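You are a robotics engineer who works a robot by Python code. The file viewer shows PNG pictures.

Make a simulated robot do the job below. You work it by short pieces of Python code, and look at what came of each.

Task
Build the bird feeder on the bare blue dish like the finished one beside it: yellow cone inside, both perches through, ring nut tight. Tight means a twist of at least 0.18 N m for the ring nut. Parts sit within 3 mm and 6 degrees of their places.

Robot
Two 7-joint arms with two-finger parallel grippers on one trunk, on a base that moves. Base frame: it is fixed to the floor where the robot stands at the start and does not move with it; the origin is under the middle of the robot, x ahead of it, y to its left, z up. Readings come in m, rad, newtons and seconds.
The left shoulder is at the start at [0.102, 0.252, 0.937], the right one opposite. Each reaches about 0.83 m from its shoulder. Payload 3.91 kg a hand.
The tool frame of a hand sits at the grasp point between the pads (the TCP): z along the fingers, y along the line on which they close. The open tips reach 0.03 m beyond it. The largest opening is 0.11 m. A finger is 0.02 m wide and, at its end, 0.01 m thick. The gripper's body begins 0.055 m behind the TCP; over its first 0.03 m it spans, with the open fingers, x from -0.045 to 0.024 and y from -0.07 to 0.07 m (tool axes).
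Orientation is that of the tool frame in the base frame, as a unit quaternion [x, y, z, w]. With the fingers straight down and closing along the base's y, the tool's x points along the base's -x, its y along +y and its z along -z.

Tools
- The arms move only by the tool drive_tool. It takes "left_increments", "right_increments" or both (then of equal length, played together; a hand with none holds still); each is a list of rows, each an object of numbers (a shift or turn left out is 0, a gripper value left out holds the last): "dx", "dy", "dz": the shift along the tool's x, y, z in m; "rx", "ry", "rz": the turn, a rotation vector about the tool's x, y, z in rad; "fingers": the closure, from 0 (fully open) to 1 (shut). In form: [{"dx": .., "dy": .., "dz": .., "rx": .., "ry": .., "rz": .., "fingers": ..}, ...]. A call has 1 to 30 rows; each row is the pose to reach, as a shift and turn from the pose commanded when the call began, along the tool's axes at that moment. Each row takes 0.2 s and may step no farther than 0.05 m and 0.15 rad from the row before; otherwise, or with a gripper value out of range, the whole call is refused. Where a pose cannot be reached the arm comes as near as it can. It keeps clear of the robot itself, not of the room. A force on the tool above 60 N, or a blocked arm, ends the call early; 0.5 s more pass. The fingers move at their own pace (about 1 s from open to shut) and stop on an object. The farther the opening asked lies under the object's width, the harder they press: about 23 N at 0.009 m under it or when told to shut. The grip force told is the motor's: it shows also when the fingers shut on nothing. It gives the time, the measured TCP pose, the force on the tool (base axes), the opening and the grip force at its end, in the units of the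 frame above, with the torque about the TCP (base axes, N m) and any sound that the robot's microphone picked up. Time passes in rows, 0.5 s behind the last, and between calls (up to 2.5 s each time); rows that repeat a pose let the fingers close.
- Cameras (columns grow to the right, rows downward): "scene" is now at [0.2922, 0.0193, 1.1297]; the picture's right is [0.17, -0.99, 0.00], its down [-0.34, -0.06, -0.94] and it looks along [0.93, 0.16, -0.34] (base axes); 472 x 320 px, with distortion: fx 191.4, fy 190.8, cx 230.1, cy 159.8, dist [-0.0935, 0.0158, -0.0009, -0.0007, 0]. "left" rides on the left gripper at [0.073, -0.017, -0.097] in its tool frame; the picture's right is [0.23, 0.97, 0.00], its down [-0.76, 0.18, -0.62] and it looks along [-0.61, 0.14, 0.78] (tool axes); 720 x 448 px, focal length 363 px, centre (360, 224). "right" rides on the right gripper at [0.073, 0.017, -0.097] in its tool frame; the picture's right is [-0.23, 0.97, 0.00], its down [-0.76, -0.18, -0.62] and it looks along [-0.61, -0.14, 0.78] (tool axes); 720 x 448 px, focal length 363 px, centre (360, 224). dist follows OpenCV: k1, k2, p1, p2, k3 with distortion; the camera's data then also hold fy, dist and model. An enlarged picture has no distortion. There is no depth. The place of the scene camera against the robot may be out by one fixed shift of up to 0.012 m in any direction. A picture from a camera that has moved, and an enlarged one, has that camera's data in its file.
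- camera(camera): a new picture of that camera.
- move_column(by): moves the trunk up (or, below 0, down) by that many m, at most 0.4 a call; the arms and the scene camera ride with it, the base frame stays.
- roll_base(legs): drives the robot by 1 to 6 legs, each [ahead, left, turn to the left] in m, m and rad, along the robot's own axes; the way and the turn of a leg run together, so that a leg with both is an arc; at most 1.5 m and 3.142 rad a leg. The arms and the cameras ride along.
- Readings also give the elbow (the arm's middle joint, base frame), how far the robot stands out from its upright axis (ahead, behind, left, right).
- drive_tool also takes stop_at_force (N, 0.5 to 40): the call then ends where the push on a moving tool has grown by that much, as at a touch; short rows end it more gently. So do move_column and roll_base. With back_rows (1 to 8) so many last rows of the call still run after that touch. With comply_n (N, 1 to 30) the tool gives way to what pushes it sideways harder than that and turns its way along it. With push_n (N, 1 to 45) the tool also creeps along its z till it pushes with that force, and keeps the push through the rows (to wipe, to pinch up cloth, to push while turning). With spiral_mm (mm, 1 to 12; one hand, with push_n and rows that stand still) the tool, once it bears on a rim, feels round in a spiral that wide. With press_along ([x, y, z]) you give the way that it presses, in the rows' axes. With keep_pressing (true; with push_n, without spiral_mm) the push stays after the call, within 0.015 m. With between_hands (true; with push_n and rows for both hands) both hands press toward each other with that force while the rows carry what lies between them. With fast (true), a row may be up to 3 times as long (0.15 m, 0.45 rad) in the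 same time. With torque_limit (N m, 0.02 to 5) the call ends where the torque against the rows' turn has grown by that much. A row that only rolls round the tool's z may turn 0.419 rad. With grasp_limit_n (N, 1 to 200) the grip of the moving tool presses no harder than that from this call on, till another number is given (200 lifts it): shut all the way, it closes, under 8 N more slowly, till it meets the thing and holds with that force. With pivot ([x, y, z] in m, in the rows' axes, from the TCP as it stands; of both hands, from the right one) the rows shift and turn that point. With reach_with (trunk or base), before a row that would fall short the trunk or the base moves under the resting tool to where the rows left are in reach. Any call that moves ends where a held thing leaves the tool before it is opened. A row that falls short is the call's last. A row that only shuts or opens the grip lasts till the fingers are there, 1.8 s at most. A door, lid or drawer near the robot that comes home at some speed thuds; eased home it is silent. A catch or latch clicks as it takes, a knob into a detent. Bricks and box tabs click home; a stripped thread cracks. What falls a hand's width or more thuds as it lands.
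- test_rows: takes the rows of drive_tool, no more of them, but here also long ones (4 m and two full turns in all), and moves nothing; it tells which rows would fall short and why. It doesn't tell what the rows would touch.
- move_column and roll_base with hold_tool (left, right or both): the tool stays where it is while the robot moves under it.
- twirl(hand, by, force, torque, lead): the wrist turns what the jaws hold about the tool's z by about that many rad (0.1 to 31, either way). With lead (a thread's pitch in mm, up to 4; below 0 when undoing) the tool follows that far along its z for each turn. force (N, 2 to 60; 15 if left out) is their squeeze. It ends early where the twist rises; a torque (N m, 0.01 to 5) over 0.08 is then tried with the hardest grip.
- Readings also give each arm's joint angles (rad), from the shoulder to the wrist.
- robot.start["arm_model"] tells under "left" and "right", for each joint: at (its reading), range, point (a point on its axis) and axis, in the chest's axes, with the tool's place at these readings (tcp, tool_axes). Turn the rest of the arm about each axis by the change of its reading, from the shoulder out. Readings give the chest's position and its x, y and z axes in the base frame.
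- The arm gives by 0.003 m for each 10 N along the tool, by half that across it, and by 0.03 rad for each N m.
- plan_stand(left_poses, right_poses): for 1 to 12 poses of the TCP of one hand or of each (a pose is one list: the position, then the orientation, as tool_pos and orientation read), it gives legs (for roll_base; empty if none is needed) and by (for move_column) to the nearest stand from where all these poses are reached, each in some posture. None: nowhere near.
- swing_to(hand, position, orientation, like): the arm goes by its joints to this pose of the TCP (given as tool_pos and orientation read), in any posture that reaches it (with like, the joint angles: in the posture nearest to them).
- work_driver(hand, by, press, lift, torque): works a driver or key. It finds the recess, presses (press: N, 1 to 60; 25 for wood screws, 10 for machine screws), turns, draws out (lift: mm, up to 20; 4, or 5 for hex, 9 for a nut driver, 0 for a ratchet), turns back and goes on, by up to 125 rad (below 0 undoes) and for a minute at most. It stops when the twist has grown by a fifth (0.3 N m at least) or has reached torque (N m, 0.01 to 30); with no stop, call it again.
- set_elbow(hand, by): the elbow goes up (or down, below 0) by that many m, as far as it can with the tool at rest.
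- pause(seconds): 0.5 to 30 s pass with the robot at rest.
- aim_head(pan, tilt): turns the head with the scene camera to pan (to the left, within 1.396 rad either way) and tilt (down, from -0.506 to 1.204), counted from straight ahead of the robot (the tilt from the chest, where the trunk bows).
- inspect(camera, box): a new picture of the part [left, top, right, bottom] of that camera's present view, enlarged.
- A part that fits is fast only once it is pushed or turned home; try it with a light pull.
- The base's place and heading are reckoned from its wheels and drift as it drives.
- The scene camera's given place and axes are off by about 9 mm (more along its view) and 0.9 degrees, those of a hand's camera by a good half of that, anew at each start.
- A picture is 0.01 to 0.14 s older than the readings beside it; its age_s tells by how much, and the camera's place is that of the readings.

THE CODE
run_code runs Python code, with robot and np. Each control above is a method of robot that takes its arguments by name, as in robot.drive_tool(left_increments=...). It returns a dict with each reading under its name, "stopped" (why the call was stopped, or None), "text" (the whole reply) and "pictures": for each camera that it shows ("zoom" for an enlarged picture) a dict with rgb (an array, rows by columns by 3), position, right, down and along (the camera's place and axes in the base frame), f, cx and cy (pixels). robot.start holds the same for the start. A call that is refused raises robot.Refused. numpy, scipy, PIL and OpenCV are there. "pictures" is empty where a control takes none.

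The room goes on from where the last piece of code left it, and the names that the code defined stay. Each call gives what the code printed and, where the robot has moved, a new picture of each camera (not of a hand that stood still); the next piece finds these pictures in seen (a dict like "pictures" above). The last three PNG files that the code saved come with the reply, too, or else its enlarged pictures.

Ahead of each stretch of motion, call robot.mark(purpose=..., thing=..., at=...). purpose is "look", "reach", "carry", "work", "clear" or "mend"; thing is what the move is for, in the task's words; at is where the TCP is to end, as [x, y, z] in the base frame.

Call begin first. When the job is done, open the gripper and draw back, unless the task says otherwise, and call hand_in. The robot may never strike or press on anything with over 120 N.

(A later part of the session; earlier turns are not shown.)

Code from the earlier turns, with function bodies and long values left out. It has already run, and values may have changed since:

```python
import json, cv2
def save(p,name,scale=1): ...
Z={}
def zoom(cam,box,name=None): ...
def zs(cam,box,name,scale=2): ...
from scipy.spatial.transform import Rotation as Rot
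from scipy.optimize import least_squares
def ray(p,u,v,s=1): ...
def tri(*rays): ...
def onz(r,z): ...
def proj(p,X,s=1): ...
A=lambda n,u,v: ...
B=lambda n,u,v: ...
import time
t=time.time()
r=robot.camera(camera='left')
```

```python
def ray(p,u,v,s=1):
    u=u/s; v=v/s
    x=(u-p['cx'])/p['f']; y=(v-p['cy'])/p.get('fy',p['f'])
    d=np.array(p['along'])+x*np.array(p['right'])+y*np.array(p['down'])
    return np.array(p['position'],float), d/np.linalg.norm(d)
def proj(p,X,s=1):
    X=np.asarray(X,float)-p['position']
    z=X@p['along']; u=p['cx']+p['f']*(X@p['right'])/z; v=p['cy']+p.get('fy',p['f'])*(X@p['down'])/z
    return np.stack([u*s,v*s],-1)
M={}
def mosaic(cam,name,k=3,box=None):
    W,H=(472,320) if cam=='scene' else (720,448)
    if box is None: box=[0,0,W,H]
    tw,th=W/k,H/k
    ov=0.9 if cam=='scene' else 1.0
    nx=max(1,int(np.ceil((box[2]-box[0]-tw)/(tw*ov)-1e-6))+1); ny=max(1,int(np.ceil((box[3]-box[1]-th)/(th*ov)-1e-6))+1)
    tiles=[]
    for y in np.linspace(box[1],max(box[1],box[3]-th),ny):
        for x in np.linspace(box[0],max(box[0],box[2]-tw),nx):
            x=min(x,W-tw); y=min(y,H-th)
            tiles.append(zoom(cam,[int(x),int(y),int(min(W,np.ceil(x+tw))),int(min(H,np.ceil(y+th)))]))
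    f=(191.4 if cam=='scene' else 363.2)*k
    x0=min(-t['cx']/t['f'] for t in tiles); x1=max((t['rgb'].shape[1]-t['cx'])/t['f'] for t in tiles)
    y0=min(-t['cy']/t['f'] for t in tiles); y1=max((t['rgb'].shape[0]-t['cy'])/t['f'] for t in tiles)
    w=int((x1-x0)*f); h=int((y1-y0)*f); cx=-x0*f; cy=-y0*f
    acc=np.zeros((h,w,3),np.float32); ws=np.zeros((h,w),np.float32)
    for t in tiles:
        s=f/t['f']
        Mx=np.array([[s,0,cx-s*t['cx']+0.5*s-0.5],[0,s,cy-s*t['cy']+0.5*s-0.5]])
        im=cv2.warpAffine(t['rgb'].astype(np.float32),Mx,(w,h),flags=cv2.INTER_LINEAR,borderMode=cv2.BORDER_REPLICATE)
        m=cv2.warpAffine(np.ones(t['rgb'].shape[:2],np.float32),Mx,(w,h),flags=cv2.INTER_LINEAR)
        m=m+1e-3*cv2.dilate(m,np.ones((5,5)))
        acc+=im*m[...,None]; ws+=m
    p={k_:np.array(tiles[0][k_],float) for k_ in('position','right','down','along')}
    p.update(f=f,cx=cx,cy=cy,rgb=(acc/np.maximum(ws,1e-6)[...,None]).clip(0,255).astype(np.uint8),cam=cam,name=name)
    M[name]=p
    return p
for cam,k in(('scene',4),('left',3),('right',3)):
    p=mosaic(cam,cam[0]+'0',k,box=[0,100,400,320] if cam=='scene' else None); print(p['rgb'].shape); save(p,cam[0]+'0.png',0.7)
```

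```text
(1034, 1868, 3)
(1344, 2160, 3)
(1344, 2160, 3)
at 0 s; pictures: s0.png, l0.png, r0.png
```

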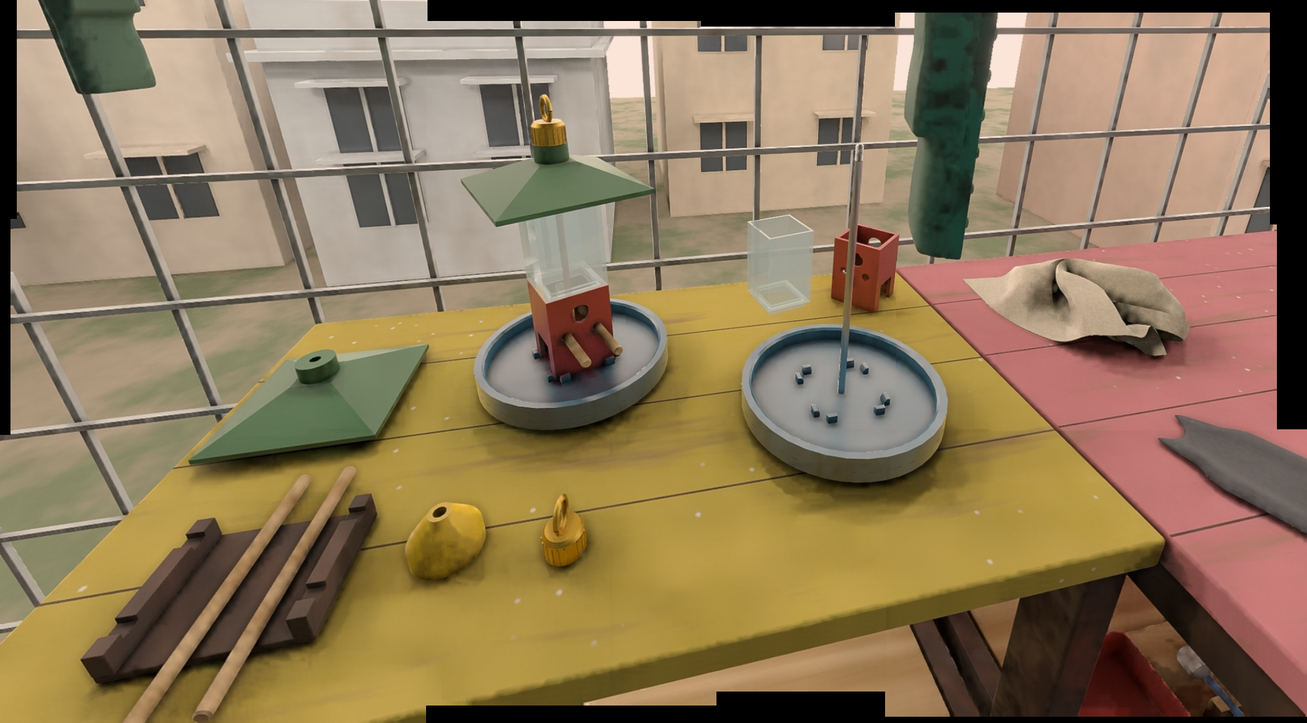

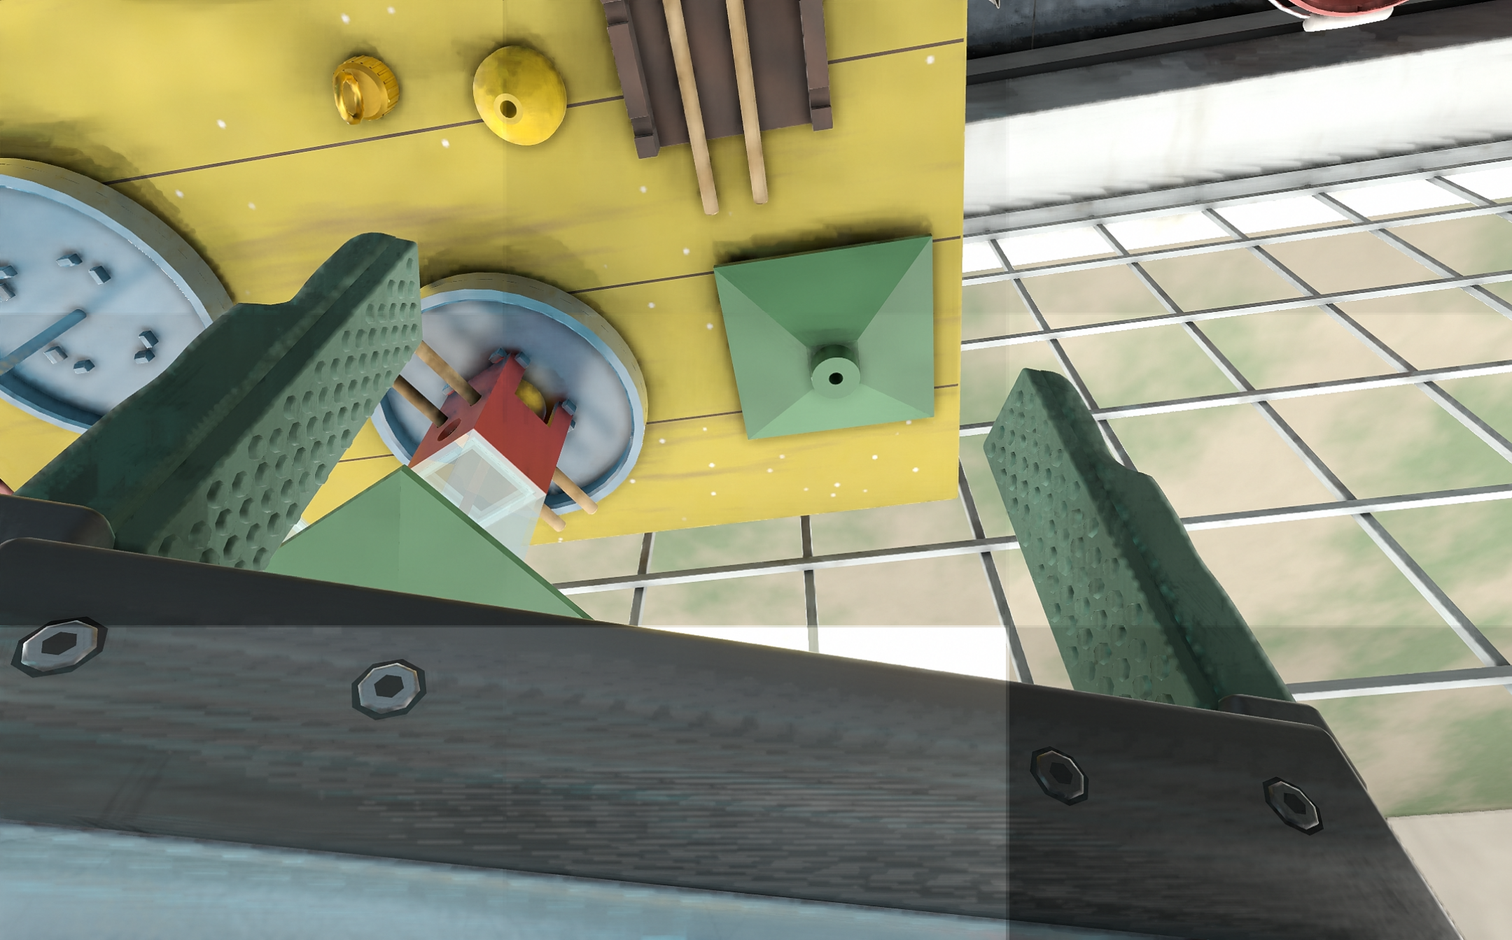

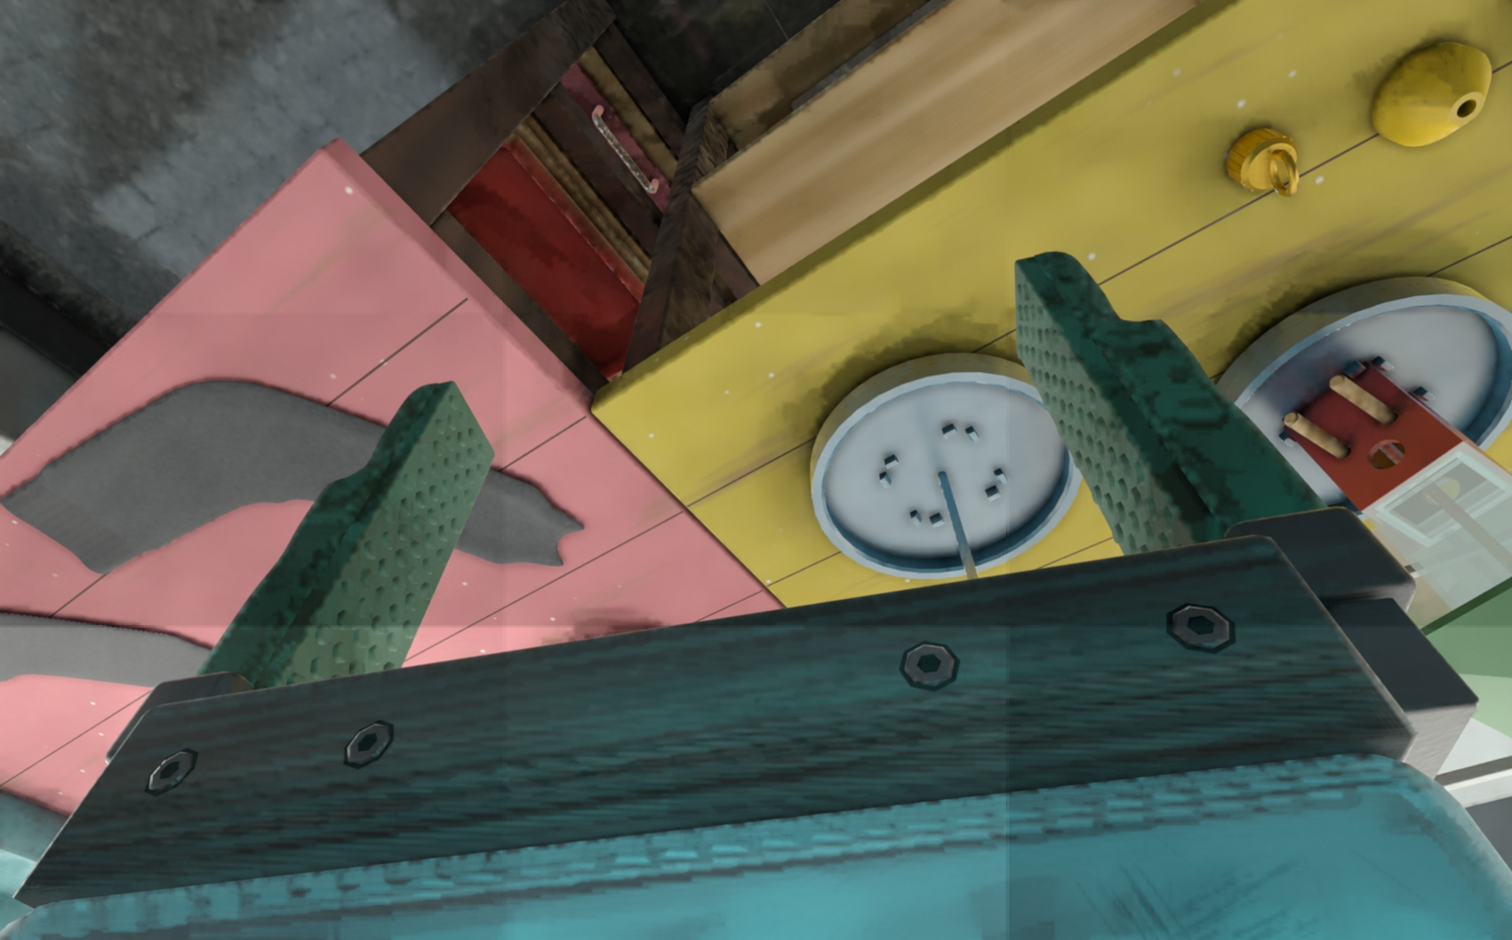

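```python
from scipy import ndimage as ndi
def rectify(p,z,x0=0.25,x1=1.05,y0=-0.35,y1=0.65,res=0.0005):
    xs=np.arange(x1,x0,-res); ys=np.arange(y1,y0,-res)
    Y,X=np.meshgrid(ys,xs)
    P=np.stack([X,Y,np.full_like(X,z)],-1)
    uv=proj(p,P); dep=(P-p['position'])@p['along']
    uv[dep<0.02]=-100
    im=cv2.remap(p['rgb'],(uv[...,0]-0.5).astype(np.float32),(uv[...,1]-0.5).astype(np.float32),cv2.INTER_LINEAR)
    return im,xs,ys
def spots(p,z=0.80):
    im,xs,ys=rectify(p,z)
    f=im.astype(np.float32)+1
    ratio=cv2.GaussianBlur(f[...,2]/f[...,1],(0,0),0.8)
    bg=cv2.medianBlur((ratio*200).clip(0,255).astype(np.uint8),31)/200.
    d=ratio-bg
    lab,n=ndi.label(d>0.08)
    out=[]
    for i,sl in enumerate(ndi.find_objects(lab)):
        h=sl[0].stop-sl[0].start; w=sl[1].stop-sl[1].start
        if not(3<=h<=18 and 3<=w<=18) or max(h,w)>1.8*min(h,w): continue
        r=(sl[0].start+sl[0].stop)//2; c=(sl[1].start+sl[1].stop)//2
        R=12
        if r<R or c<R or r+R>=d.shape[0] or c+R>=d.shape[1]: continue
        yy,xx=np.mgrid[-R:R+1,-R:R+1]; rr=np.hypot(xx,yy)
        pat=ratio[r-R:r+R+1,c-R:c+R+1]; col=f[r-R:r+R+1,c-R:c+R+1]
        ring=(rr>9)&(rr<=12)
        cm=col[ring].mean(0)
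        if pat[ring].std()>0.025 or pat[ring].mean()>0.62 or not(0.95<cm[0]/cm[1]<1.35): continue
        if col[ring][:,1].std()>0.06*cm[1]: continue
        if col[R,R,1]<cm[1]: continue
        wv=(pat-np.median(pat[ring]))*(rr<=9); pk=wv.max(); wv=np.clip(wv-0.3*pk,0,None)
        dy=(wv*yy).sum()/wv.sum(); dx=(wv*xx).sum()/wv.sum()
        X=np.array([xs[0]-(r+dy)*0.0005,ys[0]-(c+dx)*0.0005,z])
        out.append((X,proj(p,X),pk))
    return out,im
ims=[]
for n in('s0','l0','r0'):
    o,im=spots(M[n]); M[n]['spots']=o; print(n,len(o))
    im=im.copy()
    for X,uv,pk in o: cv2.circle(im,(int((0.65-X[1])/0.0005),int((1.05-X[0])/0.0005)),16,(255,0,0),2)
    save(im,'rect_'+n+'.png',0.55)
```

```text
s0 32
l0 24
r0 13
at 0 s; pictures: rect_s0.png, rect_l0.png, rect_r0.png
```

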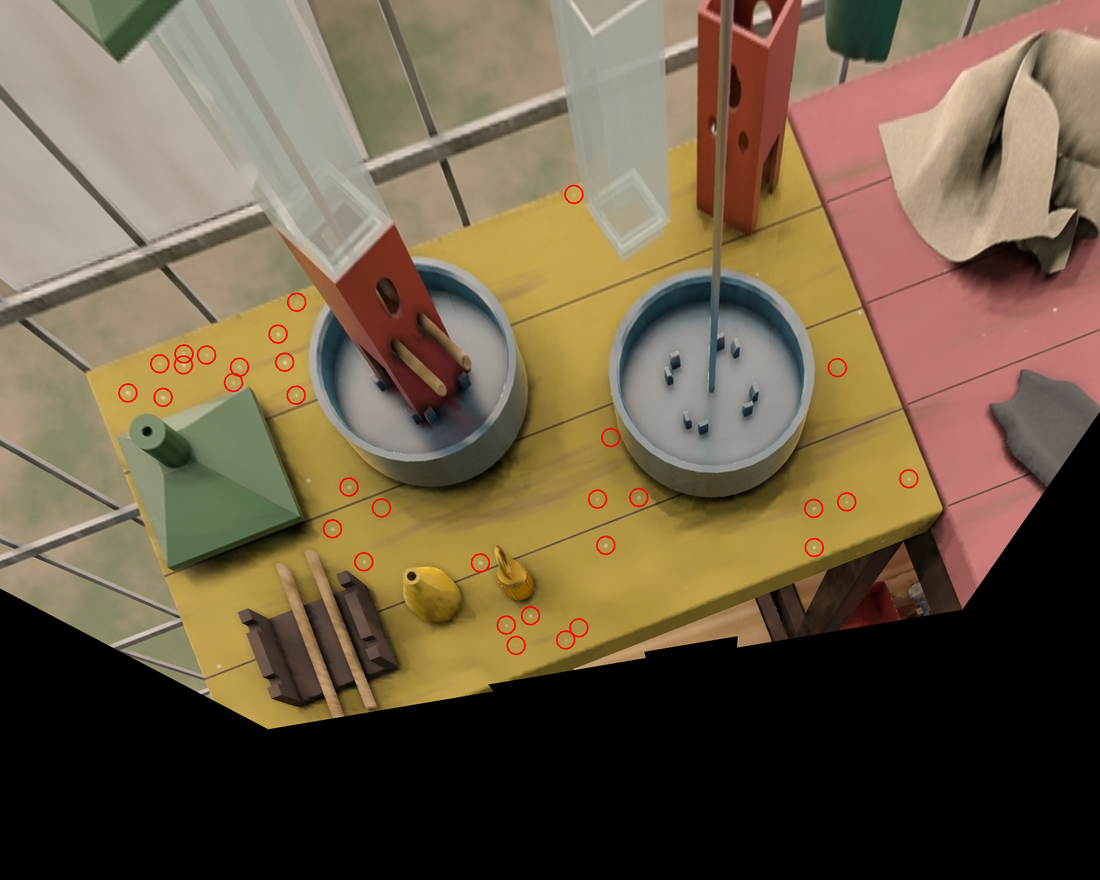

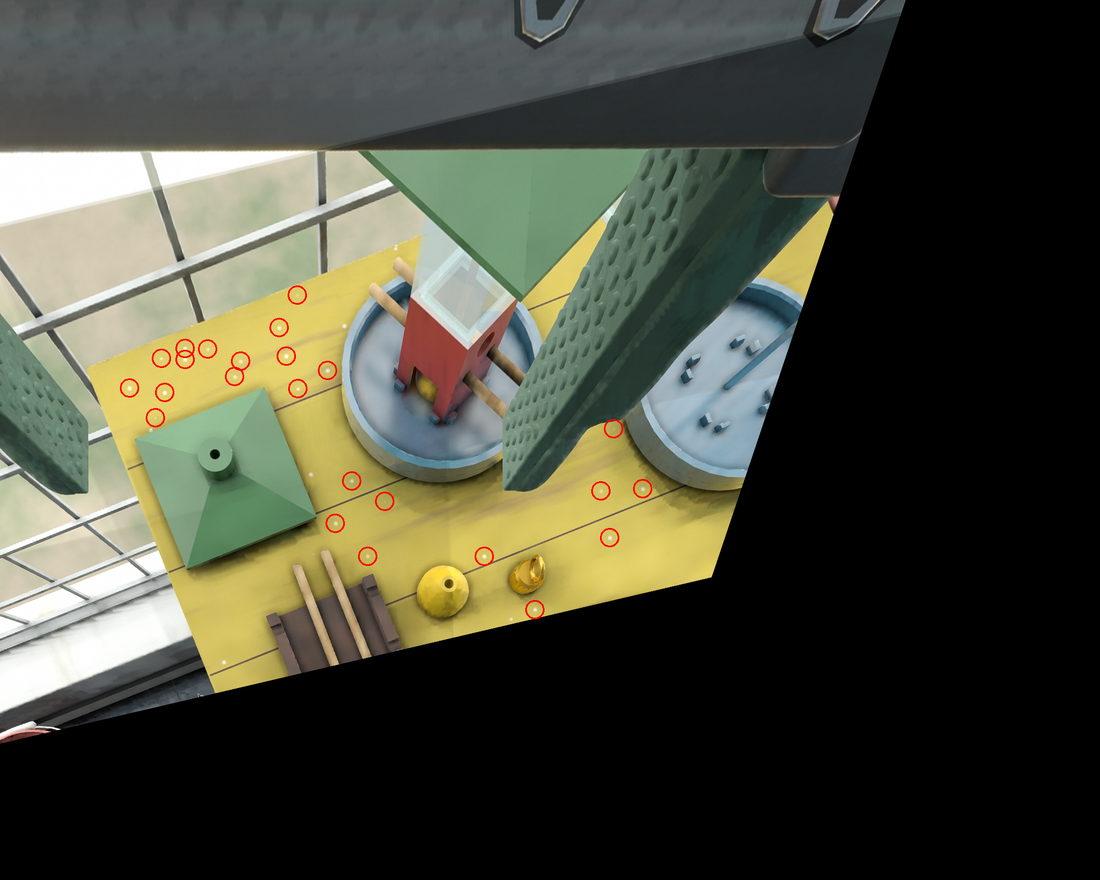

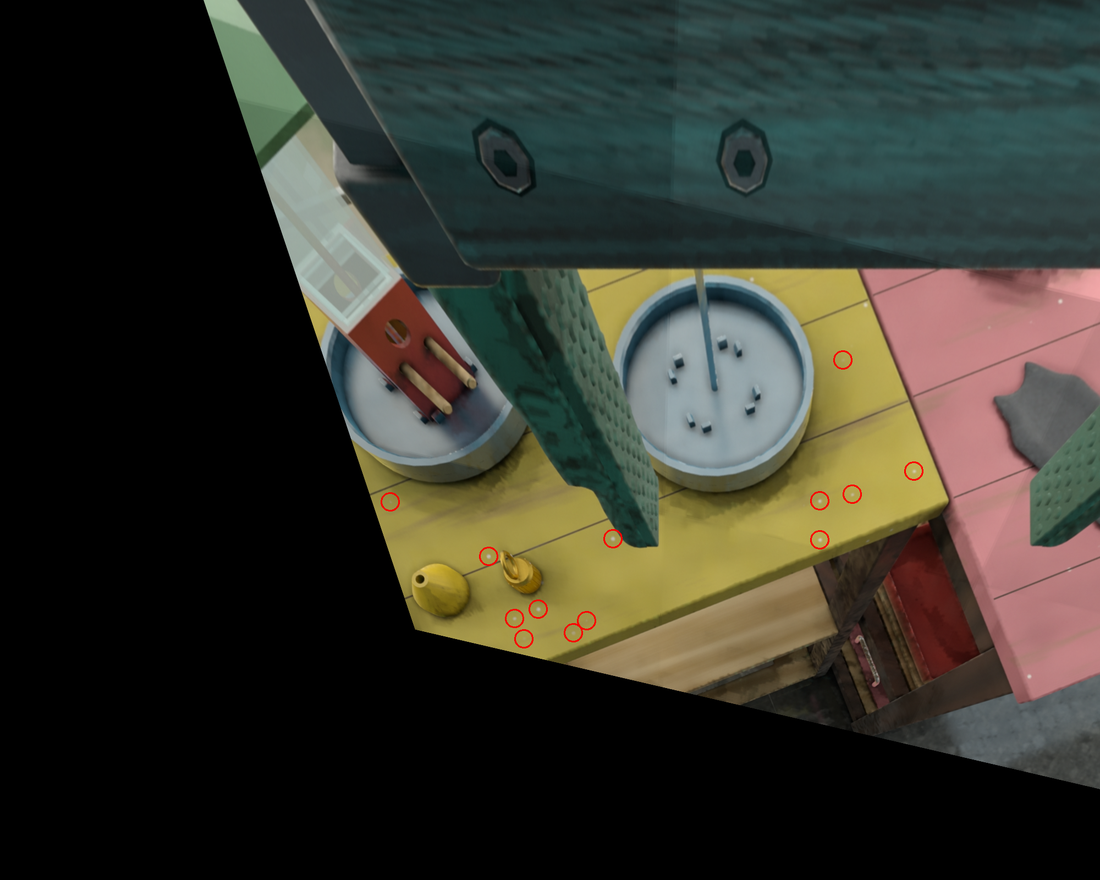

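```python
CAL={c:np.zeros(6) for c in('scene','left','right')}
PIC={}   # per picture correction
LM=[]    # landmarks xy
OBS=[]   # (picname, lm index, uv)
MAN={}   # name -> list of (picname,uv)
MANX={}
ZT=0.80
def Rc(p): 
    R=np.stack([p['right'],p['down'],p['along']],1); u,_,vt=np.linalg.svd(R); return u@vt
def corr(p,c=None,e=None):
    if c is None: c=CAL[p['cam']]
    if e is None: e=PIC.get(p.get('pose',p.get('name')),np.zeros(6))
    R=Rc(p); d=c+e
    R2=R@Rot.from_rotvec(d[3:]).as_matrix()
    q=dict(p); q['position']=np.array(p['position'])+R@d[:3]; q['right'],q['down'],q['along']=R2.T
    return q
def addspots(name,tol=0.004,shift=(0,0),new=True):
    global OBS
    OBS=[o for o in OBS if o[0]!=name]
    o,im=spots(corr(M[name]),ZT); n=0
    P=np.array([X[:2] for X,_,_ in o]).reshape(-1,2)
    if len(LM) and len(P) and shift is None:
        L=np.array(LM); D=(L[None]-P[:,None]).reshape(-1,2); D=D[np.linalg.norm(D,axis=1)<0.012]
        if len(D):
            cnt=[(np.linalg.norm(D-d,axis=1)<0.003).sum() for d in D]; d=D[np.argmax(cnt)]; shift=D[np.linalg.norm(D-d,axis=1)<0.003].mean(0)
    if shift is None: shift=(0,0)
    L=np.array(LM).reshape(-1,2)
    for X,uv,pk in o:
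        x=X[:2]+shift
        d=np.linalg.norm(L-x,axis=1) if len(L) else [1]
        if min(d)<tol: OBS.append((name,int(np.argmin(d)),uv)); n+=1
        elif new and min(d)>0.007: LM.append(x); OBS.append((name,len(LM)-1,uv))
    print(name,'spots',len(o),'matched',n,'shift',np.round(np.array(shift)*1000,1))
EXTRA=[]
def BA(verbose=True):
    global ZT
    cams=list(CAL); pics=sorted({M[o[0]].get('pose',o[0]) for o in OBS}|{M[n].get('pose',n) for v in MAN.values() for n,_ in v})
    mk=list(MAN)
    for k in mk:
        if k not in MANX: MANX[k]=tri(*[ray(corr(M[n]),*uv) for n,uv in MAN[k]])[0]
    x0=np.concatenate([np.concatenate([CAL[c] for c in cams]),np.concatenate([PIC.get(n,np.zeros(6)) for n in pics]),[ZT],np.array(LM).ravel()]+[MANX[k] for k in mk])
    names=sorted({o[0] for o in OBS}|{n for v in MAN.values() for n,_ in v})
    idx={n:np.array([o[1] for o in OBS if o[0]==n],int) for n in names}; uvs={n:np.array([o[2] for o in OBS if o[0]==n]).reshape(-1,2) for n in names}
    midx={n:np.array([i for i,k in enumerate(mk) for m,_ in MAN[k] if m==n],int) for n in names}; muv={n:np.array([uv for k in mk for m,uv in MAN[k] if m==n]).reshape(-1,2) for n in names}
    def unpack(x):
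        C=dict(zip(cams,x[:18].reshape(3,6))); i=18+6*len(pics); E=dict(zip(pics,x[18:i].reshape(-1,6)))
        return C,E,x[i],x[i+1:i+1+2*len(LM)].reshape(-1,2),x[i+1+2*len(LM):].reshape(-1,3)
    def res(x,rep=False):
        C,E,zt,L,MX=unpack(x); r=[]
        for n in names:
            p=M[n]; q=corr(p,C[p['cam']],E[p.get('pose',n)])
            X=np.vstack([np.c_[L[idx[n]],np.full(len(idx[n]),zt)],MX[midx[n]]]); U=np.vstack([uvs[n],muv[n]])
            dep=(X-q['position'])@q['along']
            e=(proj(q,X)-U)/p['f']*dep[:,None]/np.hypot(0.0001,0.0004*dep[:,None])
            en=np.linalg.norm(e,axis=1)
            if rep: print(n,len(X),'rms',en.mean().round(2),'max',en.max().round(1),'E',(E[p.get('pose',n)]*1000).round(1))
            r.append((e/(1+(en[:,None]/2.5)**2)**0.25).ravel())
        for c in cams:
            s=(np.array([.005,.005,.008,.01,.01,.01]) if c=='scene' else np.array([.003,.003,.004,.005,.005,.005]))
            r.append(C[c]/s)
        for n in pics: r.append(E[n]/np.array([.0004]*3+[.001]*3))
        r.append((L-np.array(LM)).ravel()/0.1)
        for f in EXTRA: r.append(f(C,zt))
        return np.concatenate(r)
    s=least_squares(res,x0,x_scale=0.001,max_nfev=40)
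    C,E,ZT,L,MX=unpack(s.x)
    if verbose: res(s.x,True)
    CAL.update(C);PIC.update(E); LM[:]=list(L); MANX.update(dict(zip(mk,MX)))
    sd=np.sqrt(np.diag(np.linalg.pinv(s.jac.T@s.jac)))
    for i,c in enumerate(cams): print(c,(CAL[c]*1000).round(1),'sd',(sd[6*i:6*i+6]*1000).round(1))
    print('ZT',round(ZT,4),'sd',round(sd[18+6*len(pics)],4),'LM sd',np.median(sd[19+6*len(pics):]).round(4))
addspots('l0'); addspots('r0',shift=None); addspots('s0',shift=None)
for n,p in Z.items():
    pos=p['position']
    cam='scene' if abs(pos[0]-0.2922)<0.002 else ('left' if pos[1]>0.2 else 'right')
    p.update(cam=cam,name=n,pose=cam[0]+'0'); M[n]=p
a=lambda n,u,v:(n,np.array([u,v])/2); b=lambda n,u,v:(n,np.array([u,v])/1.5); m7=lambda n,u,v:(n,np.array([u,v])/0.7)
MAN['conetop']=[a('a7',237.5,222.5),b('b2',687.5,349.5),b('b7',934,314)]
MAN['fh1']=[a('a1',376,220),b('b1',431,378)]
MAN['fh2']=[a('a1',305,133),b('b1',585,518)]
MAN['rooftop']=[m7('s0',315.5,359),b('b4',556.5,450.5)]
MAN['froofc']=[a('a4',280,610),b('b1',277,467)]
BA(); print(MANX)
```

```text
l0 spots 24 matched 0 shift [0 0]
r0 spots 13 matched 4 shift [0.1 3.7]
s0 spots 32 matched 31 shift [ 6.1 -2.2]
a1 2 rms 1.41 max 1.9 E [ 0.  -0.   0.   0.  -0.  -0.1]
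a4 1 rms 0.14 max 0.1 E [ 0.  -0.   0.   0.  -0.  -0.1]
a7 1 rms 0.5 max 0.5 E [ 0.  -0.   0.   0.  -0.  -0.1]
b1 3 rms 0.89 max 1.6 E [ 0.  -0.   0.  -0.1 -0.1  0. ]
b2 1 rms 0.19 max 0.2 E [ 0.  -0.   0.  -0.1 -0.1  0. ]
b4 1 rms 0.54 max 0.5 E [ 0.  -0.   0.  -0.1 -0.1  0. ]
b7 1 rms 0.37 max 0.4 E [ 0.   0.  -0.  -0.1  0.  -0.1]
l0 24 rms 0.13 max 0.5 E [ 0.  -0.   0.  -0.1 -0.1  0. ]
r0 13 rms 0.15 max 0.3 E [ 0.   0.  -0.  -0.1  0.  -0.1]
s0 33 rms 0.16 max 0.4 E [ 0.  -0.   0.   0.  -0.  -0.1]
scene [ 4.4 -0.6  4.3  4.3 -1.3 -5.1] sd [2.3 2.4 2.6 1.8 3.3 1.8]
left [ 0.5 -1.5  2.4 -2.7 -2.9  1.2] sd [2.8 2.2 2.7 2.4 2.5 2.7]
right [ 0.9  0.6 -3.6 -1.9  0.2 -1.8] sd [2.6 2.1 2.6 2.7 2.6 2.8]
ZT 0.7986 sd 0.0048 LM sd 0.0036
{'conetop': array([0.5115, 0.2493, 0.8286]), 'fh1': array([0.6587, 0.251 , 0.8919]), 'fh2': array([0.6962, 0.2914, 0.8918]), 'rooftop': array([0.611 , 0.4417, 0.8468]), 'froofc': array([0.6105, 0.2498, 0.9861])}
at 0 s; pictures: none, as the robot has not moved
```

```python
A=lambda n,u,v: ray(corr(M[n]),u,v,2)
B=lambda n,u,v: ray(corr(M[n]),u,v,1.5)
S7=lambda n,u,v: ray(corr(M[n]),u,v,0.7)
def onvert(r,xy):
    o,d=r; t=((np.array(xy[:2])-o[:2])@d[:2])/(d[:2]@d[:2]); return o+t*d
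def ang(v): return np.degrees(np.arctan2(v[1],v[0]))
rb=tri(A('a3',443,289),B('b3',506,342),B('b6',174,356)); print('rod base',rb)
print('rod top',onvert(A('a8',454,321),rb[0]),'thread start',onvert(A('a8',449,398),rb[0]), 'dia',np.linalg.norm(onvert(A('a8',430,420),rb[0])-onvert(A('a8',466,420),rb[0])))
lug=[((325,212),(631,386),(307,447)),((300,243),(650,344),(317,410)),((355,354),(581,241),(212,273)),((412,379),(524,232),(148,241)),((575,351),(381,309),(14,267)),((595,313),(367,354),(10,310)),((523,208),(442,447),(118,443)),((472,191),(493,453),(179,469))]
LG=[]
for s_,r_,l_ in lug:
    X,e=tri(A('a3',*s_),B('b3',*r_),B('b6',*l_)); LG.append(X); print(X,e)
LG=np.array(LG); c=LG.mean(0); print('lug centre',c)
for i in range(4):
    d=LG[(2*i+2)%8]-LG[2*i+1]; mid=(LG[(2*i+2)%8]+LG[2*i+1])/2; print(ang(d),np.linalg.norm(d),np.linalg.norm((mid-c)[:2]),ang(mid-c))
print('finished housing')
f1,f2=MANX['fh1'],MANX['fh2']; f3=onz(A('a1',598,153),f1[2]); print(f3,np.linalg.norm(f2-f1),np.linalg.norm(f3-f1),ang(f2-f1),ang(f3-f1)); fc=(f2+f3)/2; print('centre',fc)
print('bottom corner',onvert(A('a1',411,497),f1))
e1=tri(A('a1',520,433),S7('r0',1339,384)); e2=tri(A('a1',634,390),S7('r0',1293,421)); print('perch near ends',e1,e2)
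zp=e1[0][2]
g1=onz(B('b1',685,548),zp); g2=onz(B('b1',617,587),zp); print('far',g1,g2,np.linalg.norm(g1-e1[0]),np.linalg.norm(g2-e2[0]),ang(g1-e1[0]),(g1+e1[0]+g2+e2[0])/4, np.linalg.norm(e1[0]-e2[0]))
print('roof: boss top',onvert(A('a4',478,319),fc),'boss bottom',onvert(A('a4',486,382),fc),'nut top',onvert(A('a4',469,242),fc),'ring top',onvert(A('a4',458,143),fc))
print('loose housing')
hb=[onz(A('a2',*q),ZT) for q in((489,470),(671,532),(750,455))]; print(hb)
zt_=onvert(A('a2',695,268),hb[1])[2]; print(zt_,onvert(A('a2',505,216),hb[0])[2])
ht=[onz(A('a2',*q),zt_) for q in((505,216),(695,268),(778,203),(600,159))]; print(ht,np.mean(ht,0),[ (ang(ht[i]-ht[i-1]),np.linalg.norm(ht[i]-ht[i-1])) for i in range(4)])
print('tube')
for z in(0.885,0.89,0.895,0.9):
    tt=[onz(A('a2',*q),z) for q in((138,150),(232,223),(417,187),(315,118))]; print(z,np.mean(tt,0),np.round([ (ang(tt[i]-tt[i-1]),np.linalg.norm(tt[i]-tt[i-1])) for i in range(4)],4).tolist())
print([onz(A('a2',*q),ZT) for q in((232,541),(380,503),(160,460))])
```

```text
rod base (array([0.6893, 0.0006, 0.8119]), [0.2, 0.1, 0.2])
rod top [0.6893 0.0006 1.0347] thread start [0.6893 0.0005 1.0216] dia 0.005897464894766188
[0.7094 0.0322 0.816 ] [0.4, 0.3, 0.2]
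[0.696  0.0378 0.8155] [0.4, 0.4, 0.2]
[0.6573 0.0215 0.8157] [0.3, 0.3, 0.1]
[0.6514 0.0076 0.8156] [0.4, 0.4, 0.1]
[ 0.6686 -0.0309  0.8146] [0.5, 0.2, 0.4]
[ 0.6825 -0.0364  0.815 ] [0.6, 0.1, 0.6]
[ 0.7199 -0.0201  0.8163] [0.4, 0.3, 0.2]
[ 0.7262 -0.0065  0.8155] [0.4, 0.2, 0.2]
lug centre [0.6889 0.0007 0.8155]
-157.11523630977743 0.04203057323213468 0.031452617089861926 112.91105427942831
-65.92069794521984 0.04216453071119725 0.031452127675402744 -156.96498262897947
23.6145887174325 0.04083088797666433 0.031413776757391876 -66.87282576108214
113.46938665464131 0.04216656609804801 0.03133357482965012 22.96405521325752
finished housing
[0.6986 0.2131 0.8919] 0.05510537870463877 0.055008407487710326 47.17368899891472 -43.52879054700244
centre [0.6974 0.2522 0.8919]
bottom corner [0.6583 0.2517 0.8136]
perch near ends (array([0.638 , 0.2092, 0.8533]), [0.4, 0.4]) (array([0.6598, 0.1909, 0.8519]), [0.4, 0.4])
far [0.7371 0.3153 0.8533] [0.7582 0.2962 0.8533] 0.1451836876718953 0.14406134677897375 46.93660004373353 [0.6983 0.2529 0.853 ] 0.028499034807305947
roof: boss top [0.6973 0.2523 1.0223] boss bottom [0.6974 0.2523 1.0075] nut top [0.6974 0.2522 1.04  ] ring top [0.6976 0.252  1.0619]
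loose housing
[array([0.8743, 0.0137, 0.7986]), array([ 0.8496, -0.0362,  0.7986]), array([ 0.8963, -0.0608,  0.7986])]
0.8778491270916421 0.8780117010000985
[array([0.8747, 0.0137, 0.8778]), array([ 0.8496, -0.0359,  0.8778]), array([ 0.8974, -0.0612,  0.8778]), array([ 0.9213, -0.0127,  0.8778])] [ 0.8857 -0.024   0.8778] [(np.float64(150.39879812436928), np.float64(0.05359934753425634)), (np.float64(-116.77730248304061), np.float64(0.055635307087294444)), (np.float64(-27.868482274052454), np.float64(0.05402934133384314)), (np.float64(63.7373602356504), np.float64(0.05402574957057552))]
tube
0.885 [0.8805 0.0781 0.885 ] [[125.841, 0.0584], [-144.0401, 0.0568], [-54.7072, 0.0574], [34.9717, 0.0574]]
0.89 [0.8685 0.0768 0.89  ] [[125.841, 0.0572], [-144.0401, 0.0556], [-54.7072, 0.0563], [34.9717, 0.0562]]
0.895 [0.8565 0.0755 0.895 ] [[125.841, 0.056], [-144.0401, 0.0545], [-54.7072, 0.0551], [34.9717, 0.055]]
0.9 [0.8446 0.0743 0.9   ] [[125.841, 0.0548], [-144.0401, 0.0533], [-54.7072, 0.0539], [34.9717, 0.0538]]
[array([0.824 , 0.0813, 0.7986]), array([0.8507, 0.0432, 0.7986]), array([0.8632, 0.1075, 0.7986])]
at 0 s; pictures: none, as the robot has not moved
```

```python
ph=np.radians(22.0); eS=np.array([np.cos(ph),np.sin(ph),0]); eT=np.array([-np.sin(ph),np.cos(ph),0])
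st=lambda X:np.array([X@eS,X@eT,X[2]])
def ons(r,s):
    o,d=r; return st(o+d*(s-o@eS)/(d@eS))
print('table corners',st(onz(S7('s0',1164,541),ZT)),st(onz(S7('s0',896,268),ZT)),st(onz(S7('s0',316,323),ZT)),st(onz(S7('s0',500,697),ZT)))
print('wall base',st(onz(S7('l0',970,83),0)),st(onz(S7('l0',1500,36),0)))
for s in(0.9,0.95,1.0,1.05,1.1):
    print(s,'scene',[ons(S7('s0',*q),s)[1:].round(3).tolist() for q in((651,157),(757,151),(655,268),(126,181),(267,173))],'left',[ons(S7('l0',*q),s)[1:].round(3).tolist() for q in((810,564),(984,545),(641,581),(1366,506),(1269,393))])
# perches
p1=tri(A('a6',662,80),B('b5',471,615)); p2=tri(A('a6',562,99),B('b5',615,584)); print('perch far ends',p1,p2)
n1=onz(A('a6',333,627),p1[0][2]); print('near',n1,np.linalg.norm(n1-p1[0]),ang(p1[0]-n1),st(n1))
print('rack',tri(A('a6',709,130),B('b5',260,461)),tri(A('a6',378,223),B('b5',762,358)))
print('nut ring top',tri(A('a7',713,158),B('b2',197,390),B('b7',372,585)))
def quat(head,tilt,camtop=True):
    h=np.radians(head);t=np.radians(tilt)
    hv=np.array([np.cos(h),np.sin(h),0]); z=hv*np.sin(t)+np.array([0,0,-np.cos(t)]); x=hv*np.cos(t)+np.array([0,0,np.sin(t)])
    if not camtop: x=-x
    return Rot.from_matrix(np.stack([x,np.cross(z,x),z],1))
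def P7(p,R): return [float(v) for v in p]+[float(v) for v in R.as_quat()]
for poses in ([P7([0.886,-0.024,0.865],quat(63,65))],[P7([0.8565,0.0755,0.89],quat(125.5,30))],[P7([0.8565,0.0755,0.87],quat(125.5,85))],[P7([1.0,0.1,0.9],quat(125.5,85))],[P7([1.2,0.1,0.9],quat(125.5,85))]):
    print(robot.plan_stand(right_poses=poses)['text'])
```

```text
table corners [ 0.4736 -0.4194  0.7986] [ 0.8733 -0.4282  0.7986] [0.8819 0.2616 0.7986] [ 0.4748 -0.0103  0.7986]
wall base [0.7942 0.4381 0.    ] [0.8495 1.1735 0.    ]
0.9 scene [[-0.113, 0.963], [-0.241, 0.964], [-0.11, 0.818], [0.394, 0.966], [0.274, 0.967]] left [[0.148, 0.828], [0.274, 0.828], [0.019, 0.826], [0.53, 0.83], [0.536, 0.69]]
0.95 scene [[-0.114, 0.95], [-0.252, 0.95], [-0.111, 0.793], [0.433, 0.953], [0.304, 0.954]] left [[0.145, 0.779], [0.286, 0.779], [0.001, 0.777], [0.574, 0.782], [0.581, 0.625]]
1.0 scene [[-0.116, 0.936], [-0.264, 0.937], [-0.112, 0.768], [0.473, 0.939], [0.334, 0.941]] left [[0.141, 0.73], [0.298, 0.73], [-0.018, 0.729], [0.618, 0.733], [0.626, 0.559]]
1.05 scene [[-0.117, 0.923], [-0.275, 0.924], [-0.113, 0.743], [0.512, 0.926], [0.364, 0.927]] left [[0.138, 0.682], [0.311, 0.682], [-0.037, 0.68], [0.662, 0.685], [0.67, 0.493]]
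1.1 scene [[-0.118, 0.909], [-0.287, 0.91], [-0.114, 0.718], [0.552, 0.913], [0.394, 0.914]] left [[0.135, 0.633], [0.323, 0.633], [-0.056, 0.631], [0.706, 0.637], [0.715, 0.428]]
perch far ends (array([0.5456, 0.3543, 0.8075]), [0.2, 0.2]) (array([0.5336, 0.3795, 0.8076]), [0.4, 0.4])
near [0.4083 0.2998 0.8075] 0.14769488852481344 21.657131933105358 [0.4909 0.125  0.8075]
rack (array([0.5232, 0.3127, 0.8186]), [0.1, 0.1]) (array([0.4902, 0.3961, 0.8034]), [0.3, 0.3])
nut ring top (array([0.5337, 0.1775, 0.8309]), [0.6, 0.5, 0.2])
legs: [[0.15, 0.0, 0.0], [0.0, 0.0, 0.262]]
by: 0.0
legs: [[0.15, 0.0, 0.0], [0.0, 0.0, 1.047]]
by: 0.0
legs: [[0.15, -0.075, 0.0], [0.0, 0.0, 1.047]]
by: -0.1
legs: None
by: None
legs: None
by: None
at 0 s; pictures: scene
```

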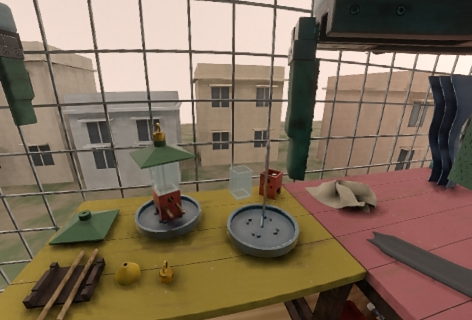

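```python
AM=robot.start['arm_model']
def rodr(a,t):
    K=np.array([[0,-a[2],a[1]],[a[2],0,-a[0]],[-a[1],a[0],0]]); return np.eye(3)+np.sin(t)*K+(1-np.cos(t))*K@K
AMn={h:{k:np.array(v,float) for k,v in AM[h].items()} for h in AM}
for h in AMn: AMn[h]['axis']/=np.linalg.norm(AMn[h]['axis'],axis=1)[:,None]
def fk(h,q,chest):
    m=AMn[h]; R=chest[1].copy(); t=chest[0].copy(); pts=[];axs=[]
    for i in range(7):
        pts.append(R@m['point'][i]+t); axs.append(R@m['axis'][i])
        Ri=rodr(m['axis'][i],q[i]-m['at'][i]); t=t+R@(m['point'][i]-Ri@m['point'][i]); R=R@Ri
    return R@m['tcp']+t, R@m['tool_axes'].T, np.array(pts), np.array(axs)
CH0=(np.array(robot.start['chest position']),np.array(robot.start['chest axes']).T)
for h in AM: print(fk(h,AMn[h]['at'],CH0)[:2])
def ik(h,p,R,q0,chest,it=60,null=0.0):
    q=np.array(q0,float); lo,hi=AMn[h]['range'].T; Rm=R.as_matrix()
    for k in range(it):
        x,Rx,pts,axs=fk(h,q,chest)
        e=np.r_[p-x,0.3*Rot.from_matrix(Rm@Rx.T).as_rotvec()]
        if np.linalg.norm(e)<1e-4 and (null==0 or k>it//2): break
        J=np.vstack([np.cross(axs,x-pts).T,0.3*axs.T])
        Jp=J.T@np.linalg.inv(J@J.T+1e-4*np.eye(6)); dq=Jp@e
        if null and k<=it//2:
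            g=np.exp(-(q-lo)/0.2)-np.exp(-(hi-q)/0.2); dq+=(np.eye(7)-Jp@J)@g*null
        n=np.abs(dq).max(); q=np.clip(q+dq*min(1,0.4/(n+1e-9)),lo,hi)
    return q,np.linalg.norm(e),np.minimum(q-lo,hi-q).min()
def chest_at(s,t,hd,up):
    Rz=rodr([0,0,1],ph+np.radians(hd)); return (s*eS+t*eT+Rz@CH0[0]+[0,0,up],Rz@CH0[1])
W=lambda s,t,z: s*eS+t*eT+np.array([0,0,z])
qT=lambda hd,tilt,top=True: quat(hd+22,tilt,top)
def gp(X,R,zt=0.02): return np.array(X)-R.apply([0,0,zt]),R
KEY={'left':{'cone':gp(W(.568,.04,.815),qT(-40,50),.035),'cone_top':gp(W(.639,-.258,1.06),qT(-70,50),.035),'cone_bot':gp(W(.639,-.258,.828),qT(-70,50),.035),
 'perchT':gp(W(.505,.125,.808),qT(0,50)),'perchT_in':gp(W(.45,-.275,.853),qT(1,50)),'perchT_end':gp(W(.58,-.273,.853),qT(1,50)),
 'perchB':gp(W(.505,.125,.808),qT(0,35,False)),'perchB_in':gp(W(.45,-.275,.853),qT(1,35,False)),'perchB_end':gp(W(.58,-.273,.853),qT(1,35,False)),
 'roof':gp(W(.732,.181,.84),qT(-90,0)),'roof_top':gp(W(.639,-.258,1.09),qT(-90,0)),'nut':gp(W(.556,-.039,.81),qT(-90,0))},
 'right':{'hous':gp(W(.812,-.354,.863),qT(41,60),.01),'hous_up':gp(W(.78,-.34,1.11),qT(50,60),.01),'hous_top':gp(W(.639,-.258,1.115),qT(91,60),.01),'hous_bot':gp(W(.639,-.258,.877),qT(91,60),.01),
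 'tube':gp(W(.822,-.251,.882),qT(13.5,25)),'tube_top':gp(W(.639,-.258,1.13),qT(1,25)),'tube_bot':gp(W(.639,-.258,.97),qT(1,25)),'tube_top91':gp(W(.639,-.258,1.13),qT(91,25)),'tube_bot91':gp(W(.639,-.258,.97),qT(91,25))}}
def evalstand(s,t,hd,up,verbose=True):
    ch=chest_at(s,t,hd,up)
    for h in KEY:
        q=AMn[h]['at']
        for k,(p,R) in KEY[h].items():
            best=None
            for d in(0,2,-2):
                q0=AMn[h]['at'].copy(); q0[6]=d
                r=ik(h,p,R,q0,ch,null=0.5)
                sc=r[2]-100*r[1]
                if best is None or sc>best[0]: best=(sc,r)
            q,e,m=best[1]
            print(f'{h:5s} {k:11s} e={e:.4f} m={m:.2f}',q.round(2),'elbow',st(fk(h,q,ch)[2][3]).round(2))
evalstand(0.07,-0.18,5,0.1)
```

```text
(array([0.4663, 0.3608, 1.1288]), array([[-1.0001, -0.0008,  0.0004],
       [-0.0008,  1.    ,  0.0001],
       [-0.0004,  0.0001, -1.0001]]))
(array([ 0.4272, -0.0653,  1.1052]), array([[-1.    ,  0.0001,  0.0001],
       [ 0.0001,  1.    , -0.0006],
       [-0.0001, -0.0006, -1.    ]]))
left  cone        e=0.0001 m=0.17 [-0.4   2.03  0.72  2.34  0.62 -0.42 -2.12] elbow [0.28 0.38 1.09]
left  cone_top    e=0.1462 m=0.00 [-0.34  2.57  1.35  1.65  2.15 -0.64  3.  ] elbow [0.39 0.26 1.19]
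left  cone_bot    e=0.1386 m=0.00 [-1.    2.57  1.52  1.75  1.33 -0.63 -2.99] elbow [0.43 0.26 1.  ]
left  perchT      e=0.0668 m=0.00 [-0.38  1.98  0.53  2.51  0.18 -1.16 -1.33] elbow [0.27 0.39 1.09]
left  perchT_in   e=0.4928 m=0.00 [-0.84  2.57  1.33  2.45  1.14 -2.01 -0.1 ] elbow [0.43 0.26 1.04]
left  perchT_end  e=0.3890 m=0.00 [-1.    2.57  1.48  2.16  0.68 -2.01 -1.08] elbow [0.43 0.26 1.  ]
left  perchB      e=0.0185 m=0.00 [-0.31  2.02  0.67  2.51  0.72 -1.07  1.57] elbow [0.27 0.38 1.11]
left  perchB_in   e=0.4202 m=0.00 [-0.87  2.57  1.51  2.37  1.22 -2.01  2.62] elbow [0.43 0.26 1.04]
left  perchB_end  e=0.3743 m=0.00 [-0.92  2.57  1.56  2.05  0.99 -1.86  2.01] elbow [0.43 0.26 1.03]
left  roof        e=0.0135 m=0.00 [-0.77  2.57  1.36  1.    1.73 -1.5   1.91] elbow [0.43 0.26 1.07]
left  roof_top    e=0.3675 m=0.00 [-0.36  2.57  1.56  1.25  2.09 -1.68  2.83] elbow [0.39 0.26 1.19]
left  nut         e=0.0287 m=0.00 [-0.82  2.57  1.44  1.9   1.59 -1.46  2.85] elbow [0.43 0.26 1.05]
right hous        e=0.0000 m=0.94 [ 2.    0.92 -1.42  1.57 -1.75  0.47  0.03] elbow [ 0.43 -0.65  0.98]
right hous_up     e=0.0000 m=0.72 [ 2.25  0.84 -1.02  1.51 -1.49  1.07 -0.12] elbow [ 0.46 -0.63  1.05]
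right hous_top    e=0.0000 m=0.73 [ 2.24  0.8  -0.99  1.63 -0.95  1.26 -0.58] elbow [ 0.46 -0.62  1.05]
right hous_bot    e=0.0000 m=0.74 [ 1.81  0.91 -1.16  1.77 -1.04  0.93 -0.94] elbow [ 0.42 -0.65  0.95]
right tube        e=0.0000 m=0.67 [ 2.29  0.39 -1.53  1.19 -1.83  1.3   0.69] elbow [ 0.52 -0.49  1.05]
right tube_top    e=0.0001 m=0.19 [ 2.77  0.49 -1.38  1.63 -1.5   1.82  1.22] elbow [ 0.47 -0.53  1.19]
right tube_bot    e=0.0000 m=0.40 [ 2.54  0.6  -1.52  1.95 -1.71  1.61  1.41] elbow [ 0.49 -0.56  1.12]
right tube_top91  e=0.0001 m=0.28 [ 2.65  0.57 -1.29  1.37 -1.07  1.72 -0.5 ] elbow [ 0.48 -0.55  1.16]
right tube_bot91  e=0.0000 m=0.57 [ 2.4   0.72 -1.41  1.69 -1.22  1.43 -0.49] elbow [ 0.48 -0.6   1.08]
at 0 s; pictures: none, as the robot has not moved
```

```python
def bestik(h,p,R,ch,seeds=None):
    best=None
    for q0 in seeds or [[2.2,0.8,-1.2,1.6,a_,b_,d] for a_,b_ in((-1.2,1.2),(1.8,-1.2)) for d in(0,2,-2)]:
        r=ik(h,p,R,q0,ch,null=0.5); sc=r[2]-100*r[1]
        if best is None or sc>best[0]+0.02: best=(sc,r)
    return best[1]
def evalstand(s,t,hd,up,hands=('left','right')):
    ch=chest_at(s,t,hd,up); print('stand',s,t,hd,up)
    for h in hands:
        for k,(p,R) in KEY[h].items():
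            q,e,m=bestik(h,p,R,ch)
            print(f'{h:5s} {k:11s} e={e:.4f} m={m:.2f}',q.round(2),'elbow',st(fk(h,q,ch)[2][3]).round(2))
evalstand(0.07,-0.18,5,0.1,['left'])
evalstand(0.05,-0.22,5,0.15)
```

```text
stand 0.07 -0.18 5 0.1
left  cone        e=0.0001 m=0.17 [ 1.79  1.24 -1.34  2.34 -2.2   0.71  0.49] elbow [0.25 0.39 0.98]
left  cone_top    e=0.0000 m=0.63 [ 2.34  0.25 -1.17  1.58 -1.53  1.12  0.06] elbow [0.47 0.16 1.08]
left  cone_bot    e=0.0000 m=0.73 [ 2.01  0.33 -1.46  1.69 -1.84  0.75  0.05] elbow [0.46 0.19 0.96]
left  perchT      e=0.0587 m=0.00 [ 0.63 -0.21  0.22  2.51  0.11 -1.72  2.81] elbow [0.17 0.02 0.71]
left  perchT_in   e=0.0000 m=0.02 [ 2.5  -0.38 -1.81  2.04 -2.13  1.8   2.36] elbow [ 0.45 -0.04  1.1 ]
left  perchT_end  e=0.0001 m=0.21 [ 2.39 -0.2  -1.81  1.78 -2.31  1.61  1.99] elbow [0.48 0.02 1.07]
left  perchB      e=0.0172 m=0.00 [ 1.77  1.26 -1.3   2.51  0.76 -1.36  1.24] elbow [0.24 0.4  0.98]
left  perchB_in   e=0.0000 m=0.13 [ 2.49 -0.27 -1.71  1.99 -1.94  1.65 -0.93] elbow [ 0.46 -0.01  1.11]
left  perchB_end  e=0.0001 m=0.25 [ 2.38 -0.15 -1.71  1.68 -2.06  1.53 -1.33] elbow [0.48 0.03 1.07]
left  roof        e=0.0000 m=0.47 [ 2.33  0.56 -1.68  1.   -1.48  1.54 -1.23] elbow [0.43 0.26 1.06]
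left  roof_top    e=0.0873 m=0.00 [ 2.78 -0.4  -1.61  0.23  1.98 -1.94  2.3 ] elbow [ 0.42 -0.05  1.18]
left  nut         e=0.0000 m=0.55 [ 2.32  0.52 -1.7   1.89 -1.55  1.46 -0.29] elbow [0.44 0.25 1.05]
stand 0.05 -0.22 5 0.15
left  cone        e=0.0000 m=0.33 [ 1.68  1.26 -1.35  2.18 -2.12  0.54  0.28] elbow [0.21 0.36 1.02]
left  cone_top    e=0.0000 m=0.75 [ 2.21  0.34 -1.16  1.62 -1.55  1.1  -0.04] elbow [0.44 0.15 1.09]
left  cone_bot    e=0.0000 m=0.80 [ 1.91  0.4  -1.45  1.62 -1.77  0.7  -0.16] elbow [0.42 0.17 0.98]
left  perchT      e=0.0000 m=0.05 [ 1.75  1.38 -1.65  2.46  0.14 -1.01 -1.68] elbow [0.18 0.37 1.04]
left  perchT_in   e=0.0000 m=0.13 [ 2.38 -0.27 -1.95  2.11 -2.3   1.78  2.38] elbow [ 0.45 -0.05  1.12]
left  perchT_end  e=0.0001 m=0.34 [ 2.22 -0.06 -1.84  1.82  0.63 -1.61 -1.21] elbow [0.46 0.02 1.07]
left  perchB      e=0.0000 m=0.11 [ 1.81  1.33 -1.51  2.4  -2.49  1.11 -1.95] elbow [0.2  0.36 1.04]
left  perchB_in   e=0.0001 m=0.24 [ 2.38 -0.16 -1.84  2.07 -2.1   1.62 -0.93] elbow [ 0.46 -0.01  1.12]
left  perchB_end  e=0.0001 m=0.38 [ 2.14 -0.02 -1.66  1.73  0.84 -1.59  1.71] elbow [0.46 0.03 1.05]
left  roof        e=0.0000 m=0.51 [ 2.21  0.49 -1.63  0.73 -1.54  1.49 -1.42] elbow [0.42 0.2  1.07]
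left  roof_top    e=0.0000 m=0.13 [ 2.7  -0.27 -1.65  0.63 -1.16  1.8  -0.72] elbow [ 0.42 -0.05  1.22]
left  nut         e=0.0000 m=0.59 [ 2.2   0.59 -1.71  1.83 -1.65  1.42 -0.41] elbow [0.41 0.23 1.07]
right hous        e=0.0000 m=0.99 [ 1.85  0.77 -1.31  1.43 -1.87  0.46  0.03] elbow [ 0.43 -0.65  0.99]
right hous_up     e=0.0000 m=0.80 [ 2.17  0.76 -1.05  1.5  -1.59  0.98 -0.09] elbow [ 0.45 -0.65  1.08]
right hous_top    e=0.0000 m=0.83 [ 2.14  0.71 -1.01  1.62 -1.05  1.18 -0.61] elbow [ 0.46 -0.64  1.07]
right hous_bot    e=0.0000 m=0.88 [ 1.72  0.75 -1.14  1.64 -1.14  0.91 -0.98] elbow [ 0.42 -0.65  0.97]
right tube        e=0.0000 m=0.63 [ 2.22  0.23 -1.56  0.98 -1.85  1.2   0.65] elbow [ 0.51 -0.48  1.08]
right tube_top    e=0.0001 m=0.27 [ 2.69  0.41 -1.44  1.61 -1.58  1.73  1.27] elbow [ 0.47 -0.54  1.23]
right tube_bot    e=0.0000 m=0.48 [ 2.46  0.48 -1.6   1.85 -1.81  1.53  1.45] elbow [ 0.49 -0.56  1.15]
right tube_top91  e=0.0000 m=0.38 [ 2.56  0.5  -1.32  1.37 -1.15  1.62 -0.5 ] elbow [ 0.47 -0.57  1.19]
right tube_bot91  e=0.0000 m=0.65 [ 2.3   0.61 -1.42  1.62 -1.32  1.36 -0.49] elbow [ 0.48 -0.6   1.11]
at 0 s; pictures: none, as the robot has not moved
```

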